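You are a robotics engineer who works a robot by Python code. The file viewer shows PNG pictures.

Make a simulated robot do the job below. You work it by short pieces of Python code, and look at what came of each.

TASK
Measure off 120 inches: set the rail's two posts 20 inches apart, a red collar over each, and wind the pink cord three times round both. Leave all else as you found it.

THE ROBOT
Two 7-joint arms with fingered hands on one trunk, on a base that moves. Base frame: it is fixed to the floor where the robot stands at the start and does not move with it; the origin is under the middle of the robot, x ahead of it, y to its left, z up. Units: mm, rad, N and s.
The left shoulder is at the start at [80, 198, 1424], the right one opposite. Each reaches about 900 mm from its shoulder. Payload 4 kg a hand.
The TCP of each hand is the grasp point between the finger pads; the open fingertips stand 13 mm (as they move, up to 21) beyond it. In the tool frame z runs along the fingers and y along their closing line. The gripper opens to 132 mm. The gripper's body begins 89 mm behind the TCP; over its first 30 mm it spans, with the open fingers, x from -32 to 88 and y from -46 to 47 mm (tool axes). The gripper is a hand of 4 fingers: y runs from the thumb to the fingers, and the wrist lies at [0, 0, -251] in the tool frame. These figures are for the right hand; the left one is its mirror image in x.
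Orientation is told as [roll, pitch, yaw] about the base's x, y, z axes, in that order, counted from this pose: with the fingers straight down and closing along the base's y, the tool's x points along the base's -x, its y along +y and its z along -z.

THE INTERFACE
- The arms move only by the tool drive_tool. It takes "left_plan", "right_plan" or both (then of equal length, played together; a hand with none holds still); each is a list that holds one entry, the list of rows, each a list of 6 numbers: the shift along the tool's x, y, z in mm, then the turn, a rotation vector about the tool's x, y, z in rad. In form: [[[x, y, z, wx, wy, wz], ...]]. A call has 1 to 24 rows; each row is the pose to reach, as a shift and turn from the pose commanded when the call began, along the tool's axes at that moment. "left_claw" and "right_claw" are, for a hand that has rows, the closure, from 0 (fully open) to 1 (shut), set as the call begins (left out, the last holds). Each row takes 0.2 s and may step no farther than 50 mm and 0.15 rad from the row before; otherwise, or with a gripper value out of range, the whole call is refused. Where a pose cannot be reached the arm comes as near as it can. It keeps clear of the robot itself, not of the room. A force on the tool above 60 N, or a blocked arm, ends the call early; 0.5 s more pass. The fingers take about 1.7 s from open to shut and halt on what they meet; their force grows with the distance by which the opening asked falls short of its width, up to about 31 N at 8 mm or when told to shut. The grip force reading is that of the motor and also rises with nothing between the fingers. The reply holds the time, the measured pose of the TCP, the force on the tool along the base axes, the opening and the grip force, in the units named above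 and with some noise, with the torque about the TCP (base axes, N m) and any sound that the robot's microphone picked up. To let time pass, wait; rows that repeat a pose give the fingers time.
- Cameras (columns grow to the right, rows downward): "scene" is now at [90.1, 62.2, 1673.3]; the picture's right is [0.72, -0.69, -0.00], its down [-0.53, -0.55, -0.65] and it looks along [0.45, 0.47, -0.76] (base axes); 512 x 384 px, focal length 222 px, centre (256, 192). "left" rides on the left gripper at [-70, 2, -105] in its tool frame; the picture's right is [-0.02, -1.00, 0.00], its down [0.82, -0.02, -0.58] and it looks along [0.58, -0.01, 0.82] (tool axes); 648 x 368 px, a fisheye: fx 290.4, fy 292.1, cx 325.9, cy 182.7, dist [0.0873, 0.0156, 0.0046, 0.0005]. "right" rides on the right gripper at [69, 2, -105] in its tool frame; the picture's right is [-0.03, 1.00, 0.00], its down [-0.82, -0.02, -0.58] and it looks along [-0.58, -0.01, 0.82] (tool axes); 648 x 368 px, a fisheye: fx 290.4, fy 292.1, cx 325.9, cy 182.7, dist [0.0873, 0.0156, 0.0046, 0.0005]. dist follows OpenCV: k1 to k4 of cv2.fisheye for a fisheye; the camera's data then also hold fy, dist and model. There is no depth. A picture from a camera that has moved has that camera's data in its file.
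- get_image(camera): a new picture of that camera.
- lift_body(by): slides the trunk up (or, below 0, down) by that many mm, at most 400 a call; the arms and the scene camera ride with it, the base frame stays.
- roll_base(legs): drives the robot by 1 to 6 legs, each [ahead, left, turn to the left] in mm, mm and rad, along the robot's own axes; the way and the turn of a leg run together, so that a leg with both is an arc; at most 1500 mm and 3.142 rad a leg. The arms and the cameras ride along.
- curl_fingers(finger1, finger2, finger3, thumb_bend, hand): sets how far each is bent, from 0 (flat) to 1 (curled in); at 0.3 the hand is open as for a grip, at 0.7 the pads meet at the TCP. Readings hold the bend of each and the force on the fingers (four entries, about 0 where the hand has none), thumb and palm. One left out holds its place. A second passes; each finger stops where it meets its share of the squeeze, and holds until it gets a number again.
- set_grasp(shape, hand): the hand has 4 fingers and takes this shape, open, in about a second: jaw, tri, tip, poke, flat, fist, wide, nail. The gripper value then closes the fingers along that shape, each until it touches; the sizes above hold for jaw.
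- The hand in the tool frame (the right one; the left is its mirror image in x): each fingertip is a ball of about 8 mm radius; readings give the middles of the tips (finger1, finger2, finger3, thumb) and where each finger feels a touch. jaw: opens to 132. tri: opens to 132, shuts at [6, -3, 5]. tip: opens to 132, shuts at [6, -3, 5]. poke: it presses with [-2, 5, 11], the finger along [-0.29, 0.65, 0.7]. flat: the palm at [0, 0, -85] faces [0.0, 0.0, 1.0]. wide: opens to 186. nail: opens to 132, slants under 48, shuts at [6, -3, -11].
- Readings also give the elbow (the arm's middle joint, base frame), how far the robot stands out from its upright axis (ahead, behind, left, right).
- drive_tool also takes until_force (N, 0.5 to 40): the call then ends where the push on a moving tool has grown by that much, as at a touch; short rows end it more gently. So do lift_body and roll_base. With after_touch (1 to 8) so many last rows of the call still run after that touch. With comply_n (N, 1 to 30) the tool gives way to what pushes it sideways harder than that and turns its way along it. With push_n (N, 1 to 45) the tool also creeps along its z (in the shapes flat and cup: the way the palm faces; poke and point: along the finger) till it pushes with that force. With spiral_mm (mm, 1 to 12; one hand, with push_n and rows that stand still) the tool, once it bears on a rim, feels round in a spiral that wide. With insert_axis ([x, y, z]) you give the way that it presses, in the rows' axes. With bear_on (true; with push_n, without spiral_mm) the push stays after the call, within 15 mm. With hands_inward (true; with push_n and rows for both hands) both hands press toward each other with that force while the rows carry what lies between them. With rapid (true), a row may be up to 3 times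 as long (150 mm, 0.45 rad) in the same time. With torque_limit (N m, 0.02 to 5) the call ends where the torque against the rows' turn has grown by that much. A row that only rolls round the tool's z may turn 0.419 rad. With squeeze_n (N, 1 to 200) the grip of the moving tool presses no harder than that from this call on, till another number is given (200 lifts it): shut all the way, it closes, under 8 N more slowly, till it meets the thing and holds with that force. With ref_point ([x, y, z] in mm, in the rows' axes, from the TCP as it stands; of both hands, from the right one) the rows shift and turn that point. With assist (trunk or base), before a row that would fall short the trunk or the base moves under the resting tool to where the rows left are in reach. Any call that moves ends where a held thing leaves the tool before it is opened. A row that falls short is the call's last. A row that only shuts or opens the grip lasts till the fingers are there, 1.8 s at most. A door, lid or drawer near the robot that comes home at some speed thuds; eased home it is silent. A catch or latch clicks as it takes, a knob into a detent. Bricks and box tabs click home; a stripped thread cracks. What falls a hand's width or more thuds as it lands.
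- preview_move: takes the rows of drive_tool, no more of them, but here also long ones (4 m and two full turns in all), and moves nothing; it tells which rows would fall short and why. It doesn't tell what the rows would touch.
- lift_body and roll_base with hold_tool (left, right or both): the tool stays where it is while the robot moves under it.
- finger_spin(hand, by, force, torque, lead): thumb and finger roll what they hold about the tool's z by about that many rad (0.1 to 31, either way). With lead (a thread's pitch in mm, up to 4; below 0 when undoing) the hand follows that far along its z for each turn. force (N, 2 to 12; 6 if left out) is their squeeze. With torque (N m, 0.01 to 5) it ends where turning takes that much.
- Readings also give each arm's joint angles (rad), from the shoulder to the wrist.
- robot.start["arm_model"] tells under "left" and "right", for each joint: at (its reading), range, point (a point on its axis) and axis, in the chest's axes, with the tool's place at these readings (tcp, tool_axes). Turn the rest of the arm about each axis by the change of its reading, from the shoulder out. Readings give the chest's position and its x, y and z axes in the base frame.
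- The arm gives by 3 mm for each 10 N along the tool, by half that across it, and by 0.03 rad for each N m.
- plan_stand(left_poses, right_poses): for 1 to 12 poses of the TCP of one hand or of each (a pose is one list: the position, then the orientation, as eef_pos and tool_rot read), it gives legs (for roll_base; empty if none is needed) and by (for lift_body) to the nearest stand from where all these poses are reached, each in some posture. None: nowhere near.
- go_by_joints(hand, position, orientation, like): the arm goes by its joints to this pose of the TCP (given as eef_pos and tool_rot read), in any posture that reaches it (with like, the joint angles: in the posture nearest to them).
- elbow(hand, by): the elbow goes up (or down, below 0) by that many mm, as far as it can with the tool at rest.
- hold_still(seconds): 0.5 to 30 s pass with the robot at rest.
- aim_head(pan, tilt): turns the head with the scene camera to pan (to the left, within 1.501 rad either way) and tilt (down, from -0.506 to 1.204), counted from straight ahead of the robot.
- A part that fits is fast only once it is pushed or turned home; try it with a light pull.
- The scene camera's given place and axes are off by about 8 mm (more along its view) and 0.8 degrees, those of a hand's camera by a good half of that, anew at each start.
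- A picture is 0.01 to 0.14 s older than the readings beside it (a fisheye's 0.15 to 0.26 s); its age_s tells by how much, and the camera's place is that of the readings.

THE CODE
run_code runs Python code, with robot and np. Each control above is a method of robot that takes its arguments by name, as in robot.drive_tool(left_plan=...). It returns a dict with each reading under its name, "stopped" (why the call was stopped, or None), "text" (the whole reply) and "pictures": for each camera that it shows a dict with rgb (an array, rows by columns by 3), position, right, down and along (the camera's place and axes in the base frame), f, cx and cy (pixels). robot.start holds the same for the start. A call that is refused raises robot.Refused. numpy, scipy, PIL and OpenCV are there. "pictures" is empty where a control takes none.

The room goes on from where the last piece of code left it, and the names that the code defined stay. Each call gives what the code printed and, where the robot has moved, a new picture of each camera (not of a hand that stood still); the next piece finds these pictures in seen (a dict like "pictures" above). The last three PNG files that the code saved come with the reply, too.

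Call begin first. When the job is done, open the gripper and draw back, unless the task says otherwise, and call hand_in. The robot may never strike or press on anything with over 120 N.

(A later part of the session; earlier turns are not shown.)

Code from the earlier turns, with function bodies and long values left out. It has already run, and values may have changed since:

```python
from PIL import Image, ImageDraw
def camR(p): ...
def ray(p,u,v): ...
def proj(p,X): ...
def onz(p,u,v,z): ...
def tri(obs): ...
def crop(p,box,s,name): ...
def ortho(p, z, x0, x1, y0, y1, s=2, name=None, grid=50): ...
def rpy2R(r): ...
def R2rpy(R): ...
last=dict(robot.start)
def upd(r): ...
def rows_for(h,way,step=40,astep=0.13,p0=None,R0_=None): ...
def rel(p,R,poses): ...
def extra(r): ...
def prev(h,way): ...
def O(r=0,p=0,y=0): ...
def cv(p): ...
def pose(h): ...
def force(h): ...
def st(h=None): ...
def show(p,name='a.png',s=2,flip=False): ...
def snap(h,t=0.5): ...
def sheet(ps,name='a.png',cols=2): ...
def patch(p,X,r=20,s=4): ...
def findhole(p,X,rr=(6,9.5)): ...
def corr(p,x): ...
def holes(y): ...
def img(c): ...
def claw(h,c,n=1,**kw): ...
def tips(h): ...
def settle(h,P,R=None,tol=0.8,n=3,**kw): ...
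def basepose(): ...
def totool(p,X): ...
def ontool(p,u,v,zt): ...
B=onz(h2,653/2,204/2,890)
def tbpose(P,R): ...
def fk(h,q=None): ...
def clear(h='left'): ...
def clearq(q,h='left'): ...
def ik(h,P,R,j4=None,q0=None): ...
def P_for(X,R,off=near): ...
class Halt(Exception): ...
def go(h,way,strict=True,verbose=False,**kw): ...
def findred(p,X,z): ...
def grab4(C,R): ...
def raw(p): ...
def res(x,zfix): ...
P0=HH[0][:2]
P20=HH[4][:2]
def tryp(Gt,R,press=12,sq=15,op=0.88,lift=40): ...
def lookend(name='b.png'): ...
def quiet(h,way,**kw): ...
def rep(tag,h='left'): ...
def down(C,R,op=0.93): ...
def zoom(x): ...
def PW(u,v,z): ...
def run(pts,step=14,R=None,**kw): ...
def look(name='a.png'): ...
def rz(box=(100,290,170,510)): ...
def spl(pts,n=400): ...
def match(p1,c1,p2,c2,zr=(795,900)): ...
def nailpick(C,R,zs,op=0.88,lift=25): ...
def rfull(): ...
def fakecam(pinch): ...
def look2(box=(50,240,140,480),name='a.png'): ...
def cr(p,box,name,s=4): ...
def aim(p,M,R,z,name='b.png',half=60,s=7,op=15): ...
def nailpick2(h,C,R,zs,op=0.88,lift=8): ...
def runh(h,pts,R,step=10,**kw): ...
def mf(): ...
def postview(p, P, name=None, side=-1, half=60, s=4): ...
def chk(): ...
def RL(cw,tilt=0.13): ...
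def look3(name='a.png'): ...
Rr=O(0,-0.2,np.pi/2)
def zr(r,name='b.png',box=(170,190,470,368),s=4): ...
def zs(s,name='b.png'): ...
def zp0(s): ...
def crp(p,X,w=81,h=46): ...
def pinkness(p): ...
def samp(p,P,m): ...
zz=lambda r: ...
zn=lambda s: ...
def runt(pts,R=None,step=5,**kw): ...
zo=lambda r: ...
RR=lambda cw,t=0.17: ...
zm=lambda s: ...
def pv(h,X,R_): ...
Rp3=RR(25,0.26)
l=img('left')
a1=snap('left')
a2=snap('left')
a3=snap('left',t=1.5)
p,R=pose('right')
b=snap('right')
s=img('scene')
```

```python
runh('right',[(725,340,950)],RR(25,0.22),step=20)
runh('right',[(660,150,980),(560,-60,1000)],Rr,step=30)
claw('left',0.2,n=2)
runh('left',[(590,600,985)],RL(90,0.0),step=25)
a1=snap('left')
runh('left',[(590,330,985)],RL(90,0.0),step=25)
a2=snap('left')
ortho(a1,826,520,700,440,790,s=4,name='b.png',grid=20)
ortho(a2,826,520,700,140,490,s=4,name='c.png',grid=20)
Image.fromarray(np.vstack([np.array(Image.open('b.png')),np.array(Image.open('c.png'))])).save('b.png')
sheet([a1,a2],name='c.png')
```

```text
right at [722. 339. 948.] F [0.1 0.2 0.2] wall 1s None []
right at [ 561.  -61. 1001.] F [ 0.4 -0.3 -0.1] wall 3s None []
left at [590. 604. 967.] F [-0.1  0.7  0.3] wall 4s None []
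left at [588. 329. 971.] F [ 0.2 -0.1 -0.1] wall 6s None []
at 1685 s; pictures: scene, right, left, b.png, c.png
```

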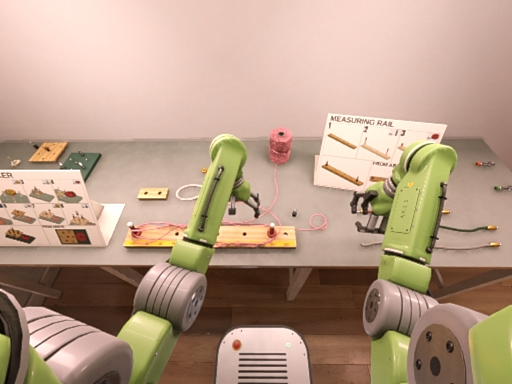

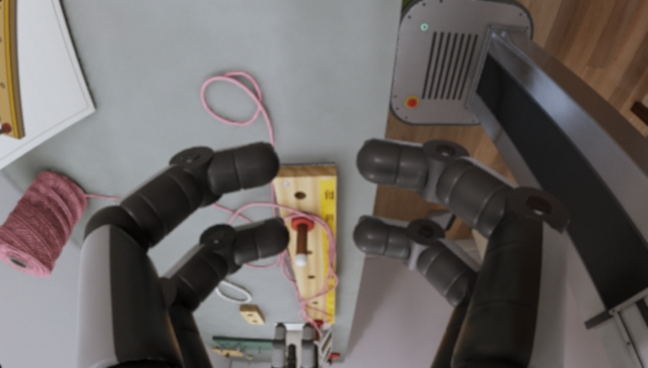

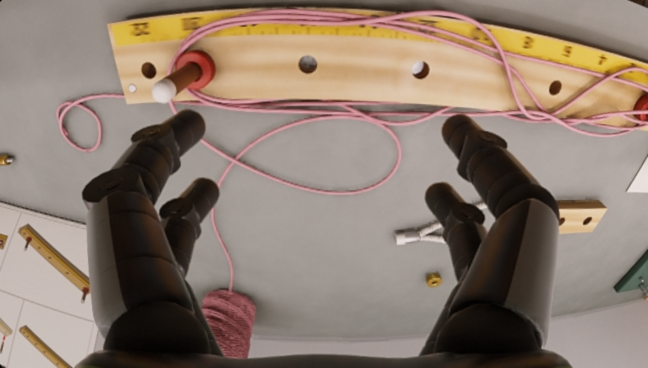

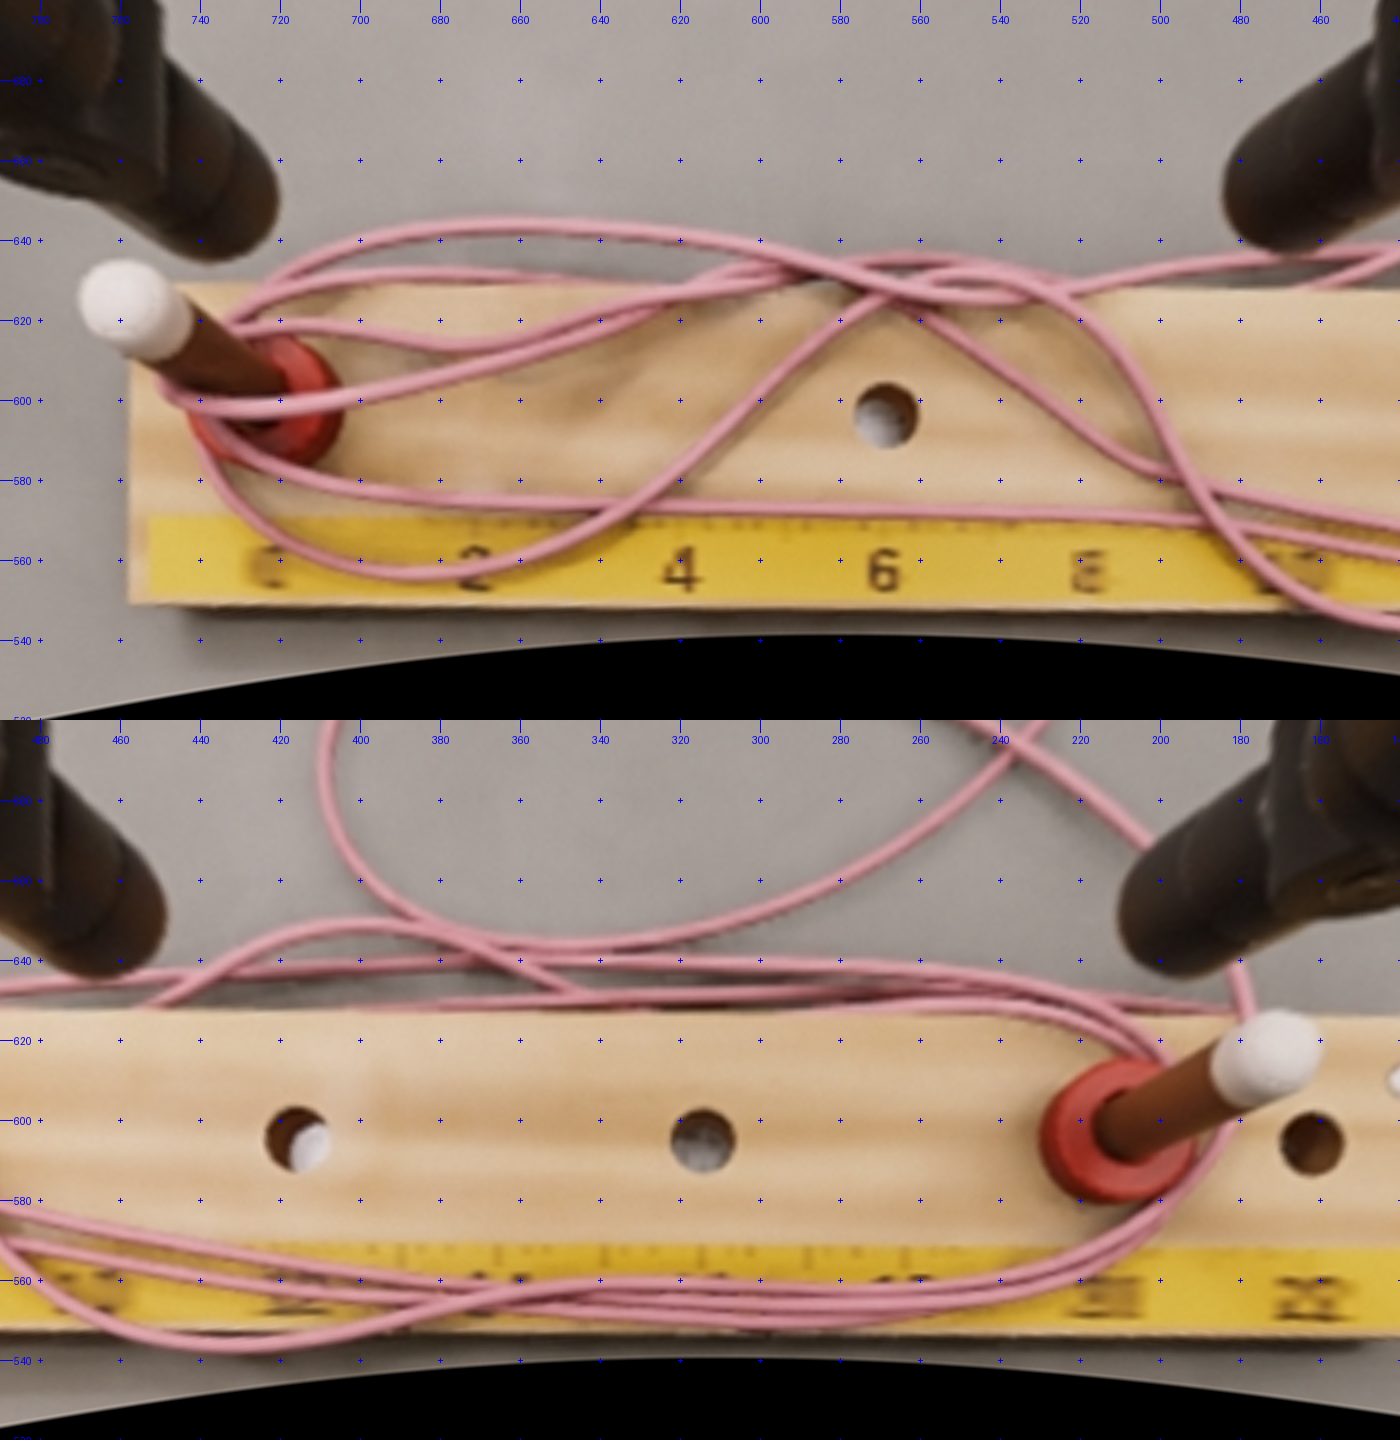

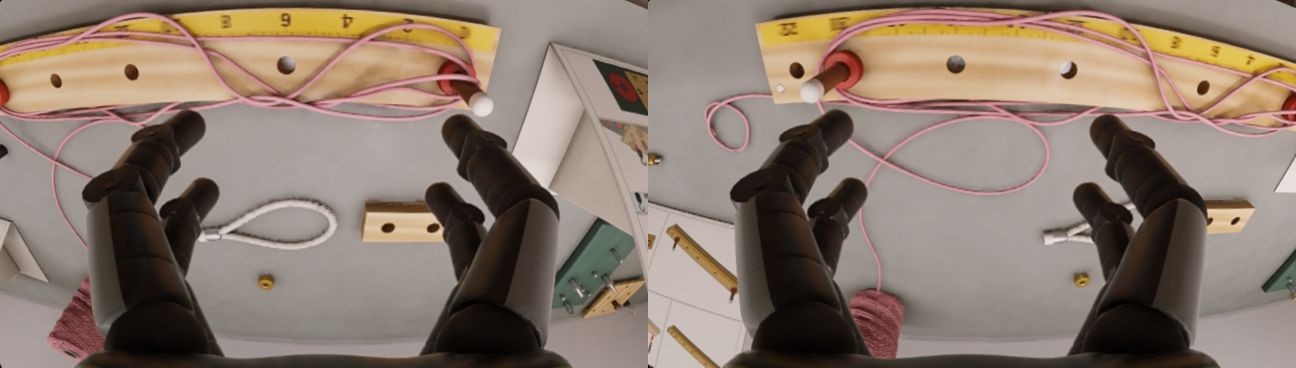

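```python
claw('left',0.0,n=2)
runh('left',[(600,420,960),(600,430,925)],RL(0,0.2),step=25)
A=[]
for k in range(3):
    a=snap('left',t=1.0 if k==0 else 20.0); A.append(a)
Image.fromarray(np.hstack([postview(a,P0,half=45,s=5) for a in A])).save('b.png')
Image.fromarray(np.vstack([ortho(a,829,530,660,420,740,s=3.5) for a in (A[0],A[2])])).save('c.png')
```

```text
left at [600. 434. 907.] F [-0.4 -0.5 -0.5] wall 5s None []
at 1733 s; pictures: scene, left, b.png, c.png
```

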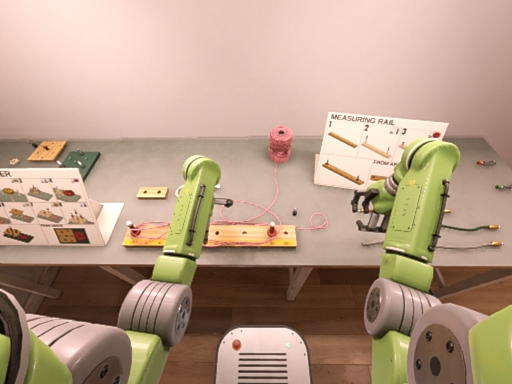

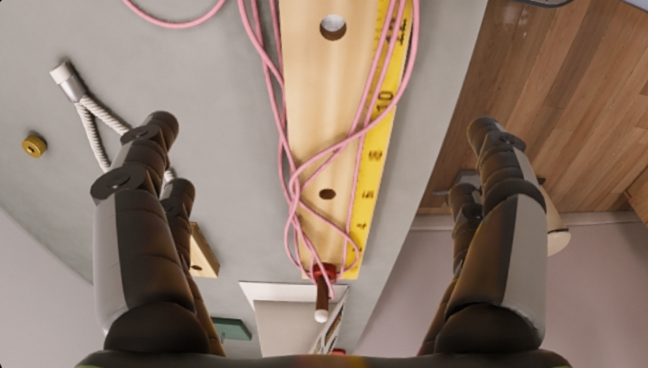

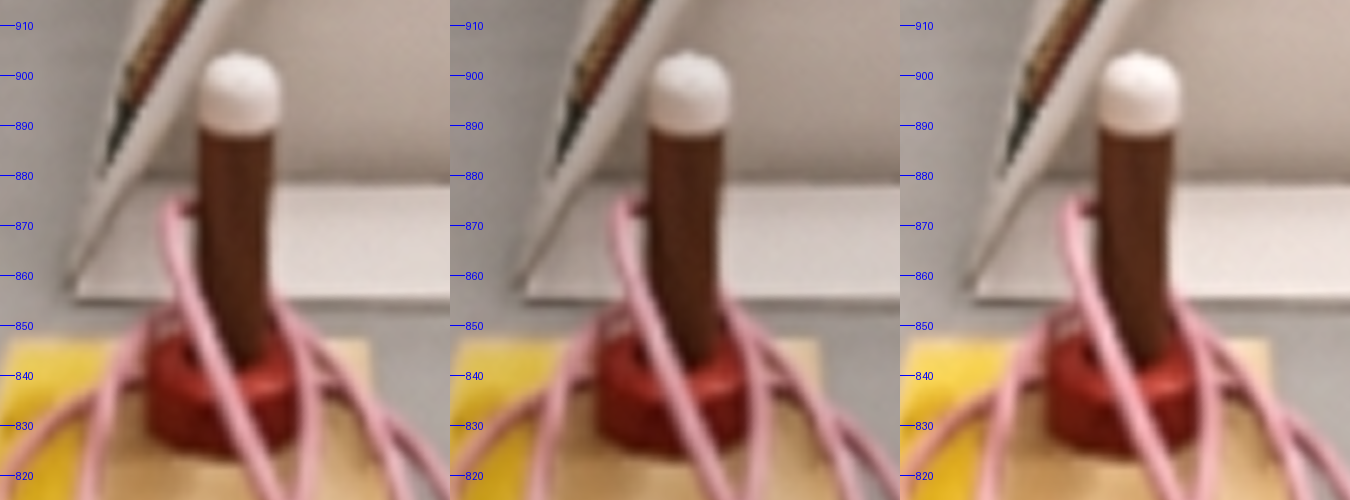

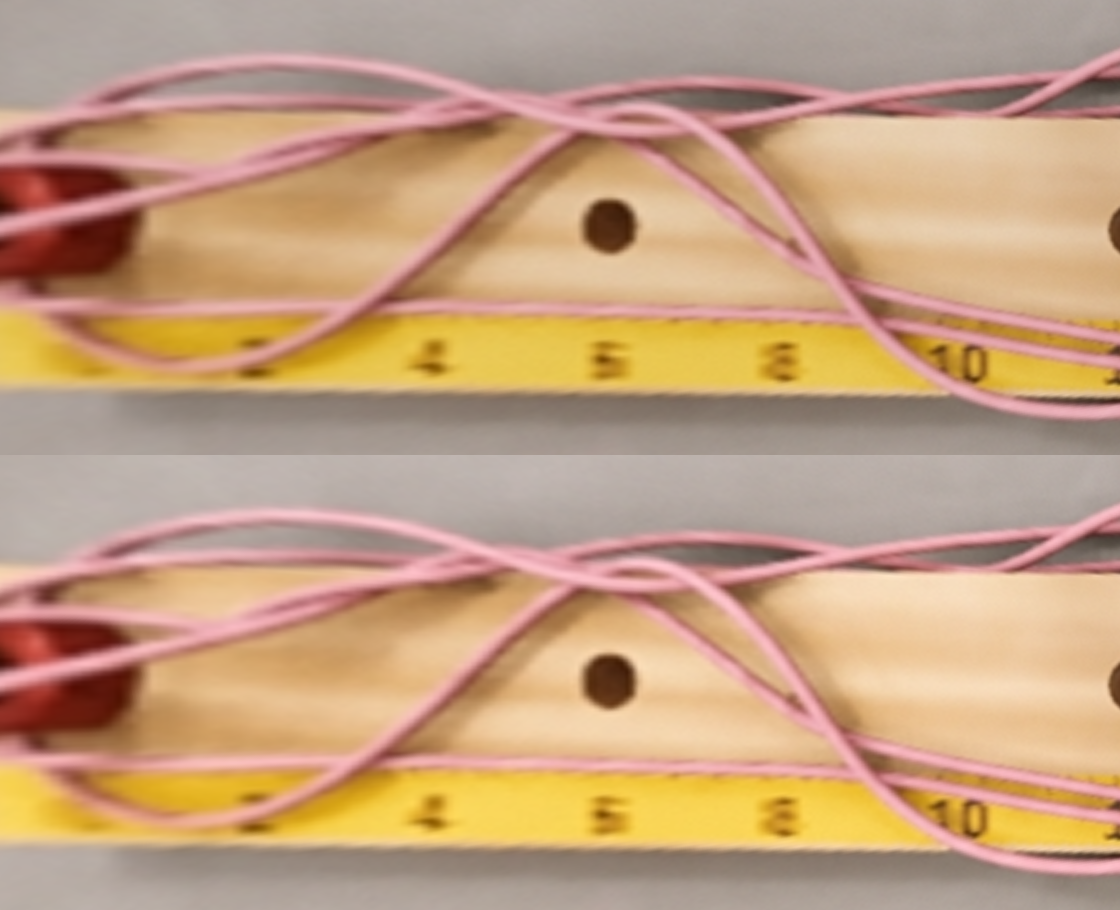

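```python
runh('left',[(600,500,1000)],RL(0,0.1),step=25)
claw('right',0.0,n=3)
runh('right',[(600,60,960),(600,95,905)],RR(0,0.15),step=20,until_force=3)
b=snap('right')
Image.fromarray(b['rgb'][130:368,170:480][::-1,::-1]).resize((1240,952),Image.BICUBIC).save('b.png')
postview(b,P20,'c.png',half=60,s=6)
```

```text
left at [600. 496. 986.] F [0.7 0.3 0.3] wall 2s None []
right at [603.  96. 888.] F [ 0.6 -0.8  0.1] wall 10s None []
at 1746 s; pictures: scene, right, left, b.png, c.png
```

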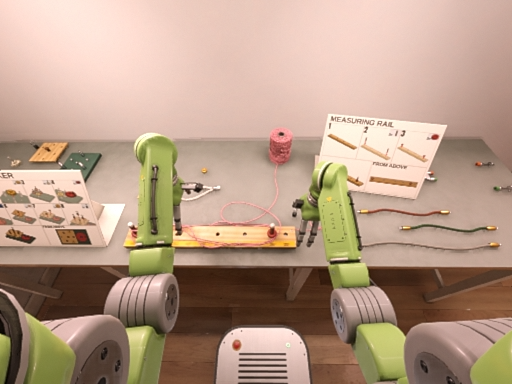

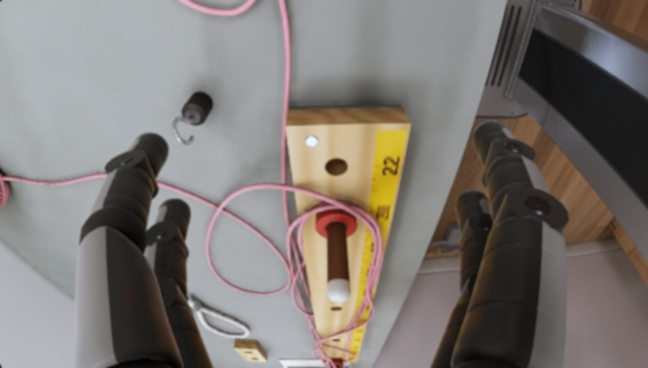

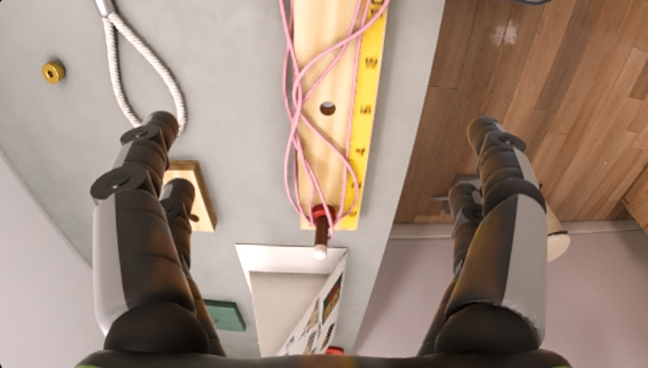

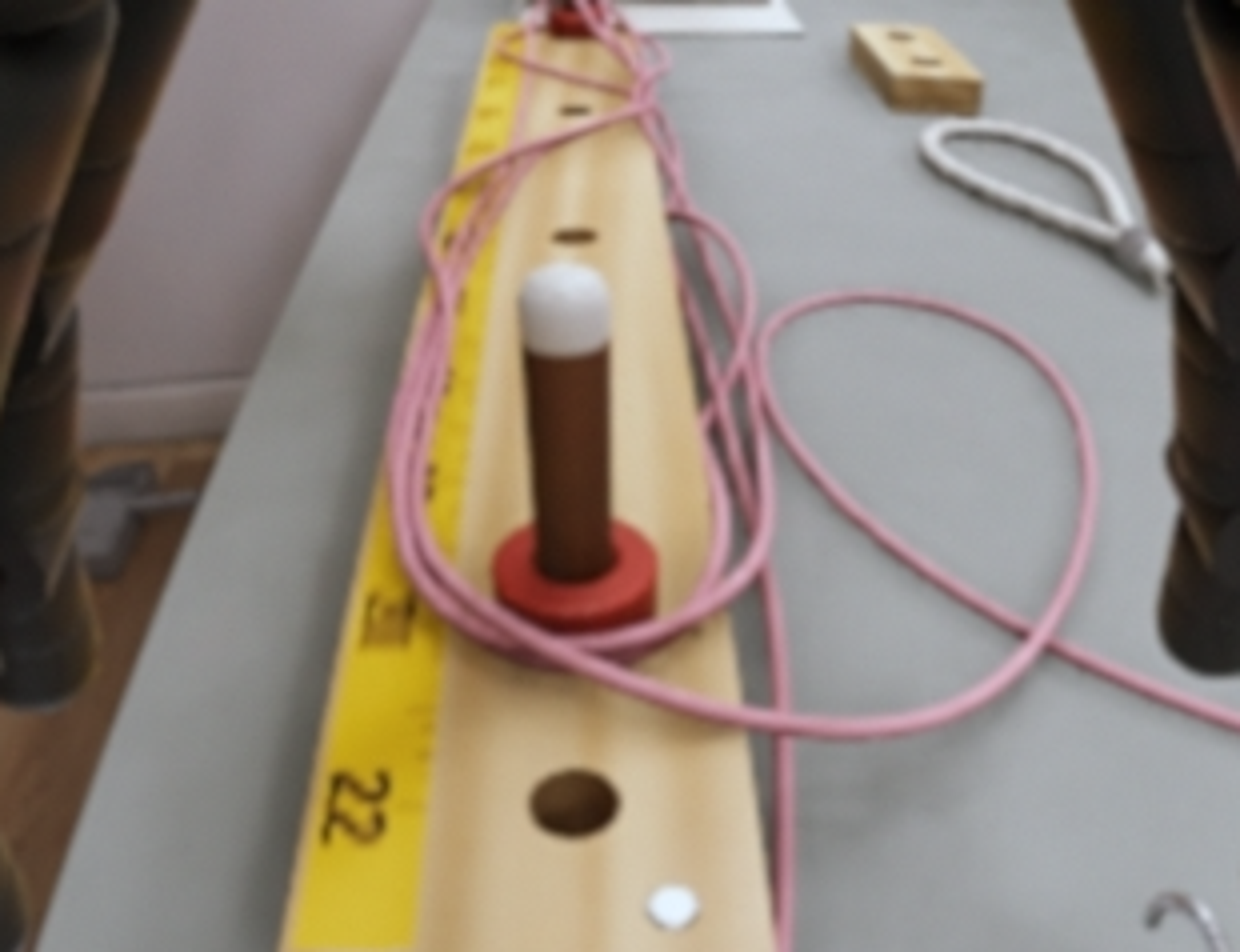

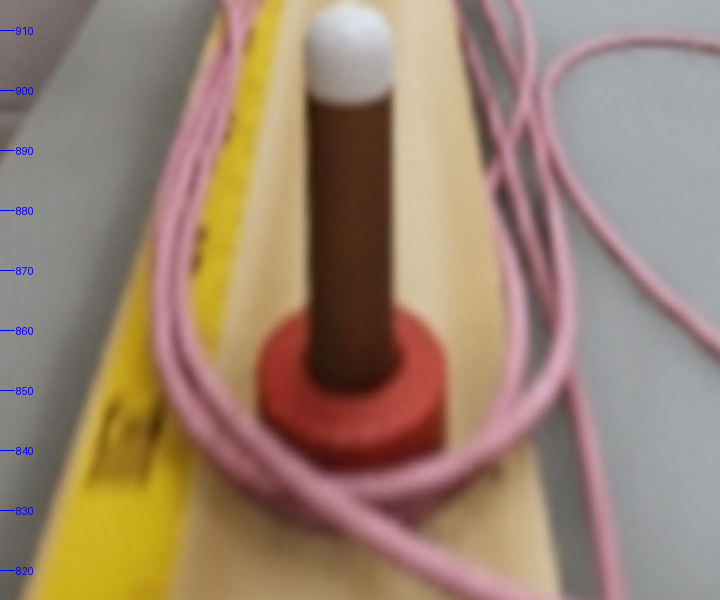

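```python
runh('right',[(590,60,980),(520,-80,1040)],Rr,step=30)
runh('left',[(540,720,1060)],RL(0,0.1),step=30)
upd(robot.hold_still(seconds=2))
s=img('scene')
p0=cv(robot.start['pictures']['scene'])
A=ortho(p0,803,450,1150,-500,1000,s=0.9); B=ortho(s,803,450,1150,-500,1000,s=0.9)
Image.fromarray(np.vstack([A,B])).save('b.png'); zs(s,'c.png'); print(clear('left'))
```

```text
right at [553. -11. 996.] F [-0.5 -0.1  1. ] wall 4s None ['right hand out of reach, approached as far as the arm can: row 7 (row 7: joint 3, 6 at its end (1 is at the shoulder); short by 20.0 mm and 0.0 rad)']
Traceback (most recent call last):
  File "code268", line 2, in <module>
    runh('right',[(590,60,980),(520,-80,1040)],Rr,step=30)
    ~~~~^^^^^^^^^^^^^^^^^^^^^^^^^^^^^^^^^^^^^^^^^^^^^^^^^^
  File "code134", line 17, in runh
    if (r['stopped'] and 'until_force' not in kw) or 'out of reach' in r['text']: raise Halt(r['stopped'])
                                                                                  ^^^^^^^^^^^^^^^^^^^^^^^^
Halt: None
at 1748 s; pictures: scene, right
```

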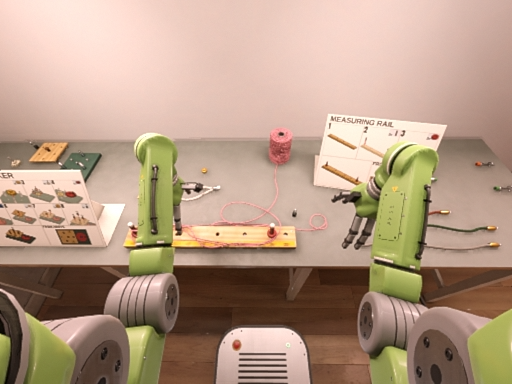

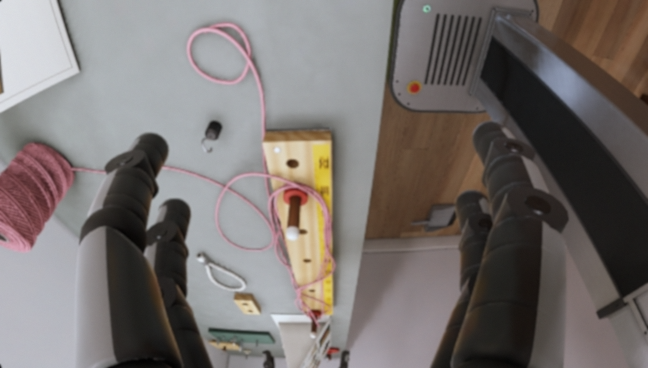

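```python
r=upd(robot.lift_body(by=70)); print(r['stopped'])
r=upd(robot.roll_base(legs=[[-200,0,0]])); print(r['stopped'])
upd(robot.hold_still(seconds=2))
print(tips('left').round(), tips('right').round())
s=img('scene')
p0=cv(robot.start['pictures']['scene'])
A=ortho(p0,803,450,1150,-500,1000,s=0.9); B=ortho(s,803,450,1150,-500,1000,s=0.9)
Image.fromarray(np.vstack([A,B])).save('b.png')
```

```text
None
None
[[ 472.  498. 1057.]
 [ 473.  534. 1059.]
 [ 324.  534. 1059.]
 [ 325.  498. 1055.]] [[ 279.  -11. 1065.]
 [ 278.   24. 1073.]
 [ 427.   25. 1074.]
 [ 427.  -11. 1067.]]
at 1753 s; pictures: scene, right, left, b.png
```

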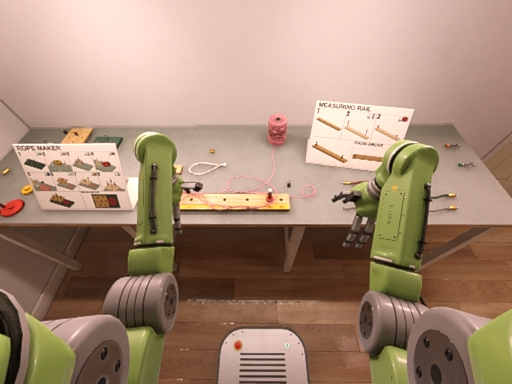

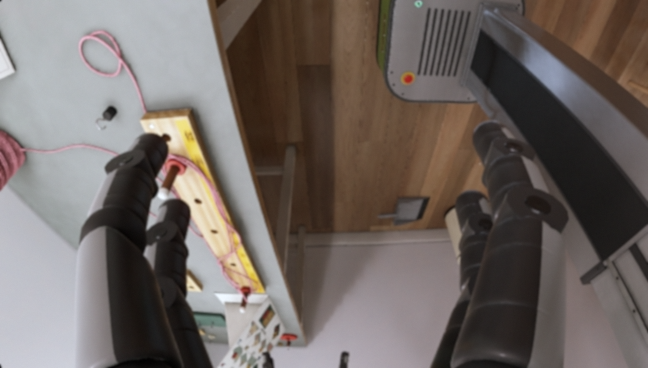

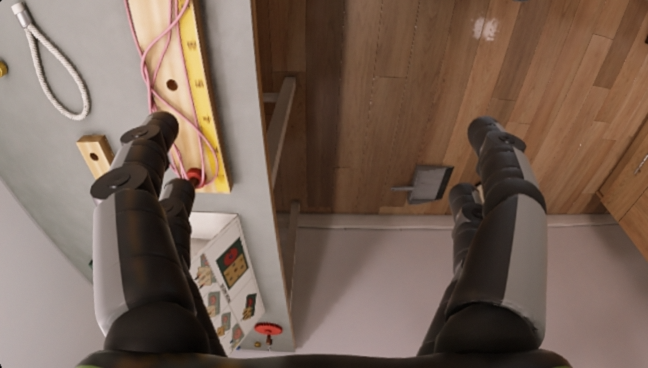

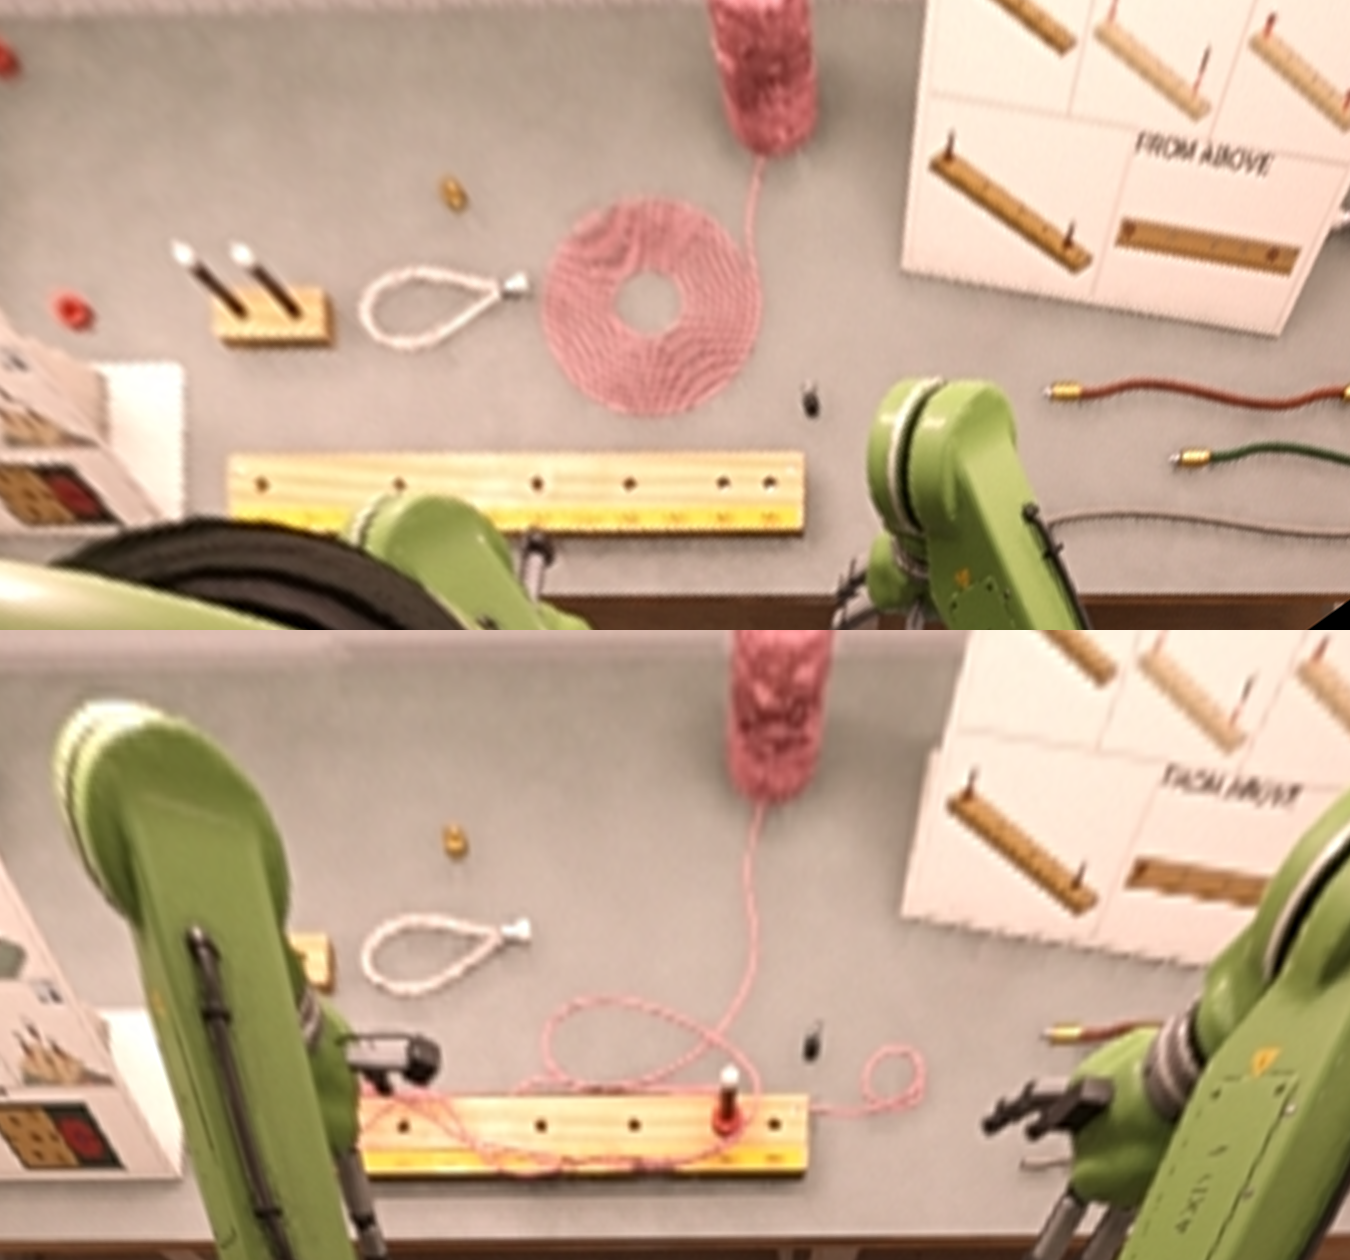

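```python
runh('left',[(455,560,1075)],RL(0,0.0),step=25)
a=snap('left',t=5); b=img('right')
Image.fromarray(np.hstack([postview(a,P0,half=60,s=5),postview(b,P0,half=60,s=5)])).save('b.png')
print(last['left_grip_width'],last['right_grip_width'])
```

```text
left at [ 456.  562. 1057.] F [ 0.3 -0.9  0.3] wall 1s None []
131.9 131.7
at 1760 s; pictures: scene, left, b.png
```

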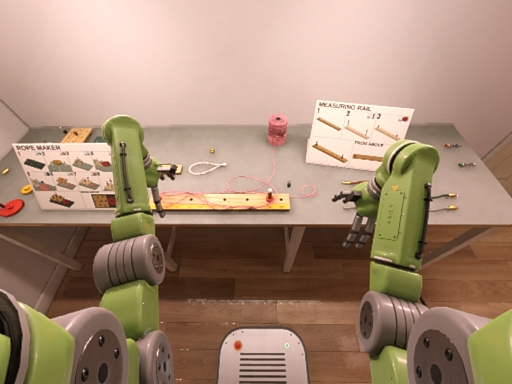

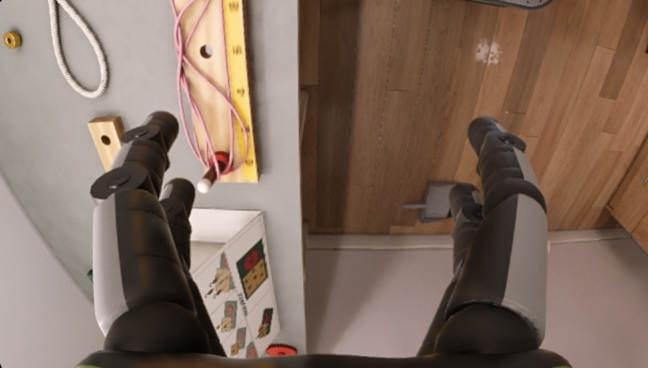

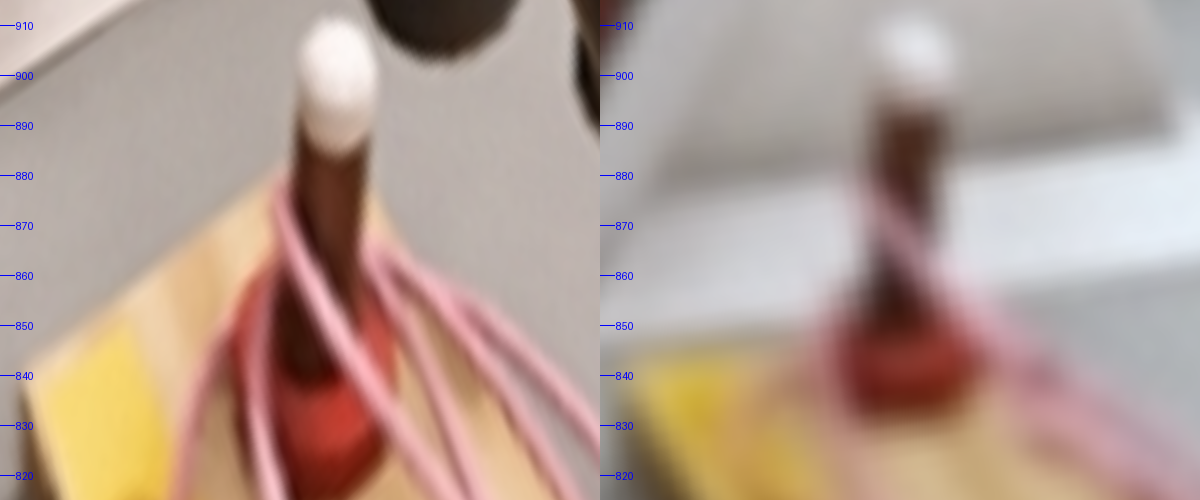

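Request:
hand_in()

```text
Handed in.
```

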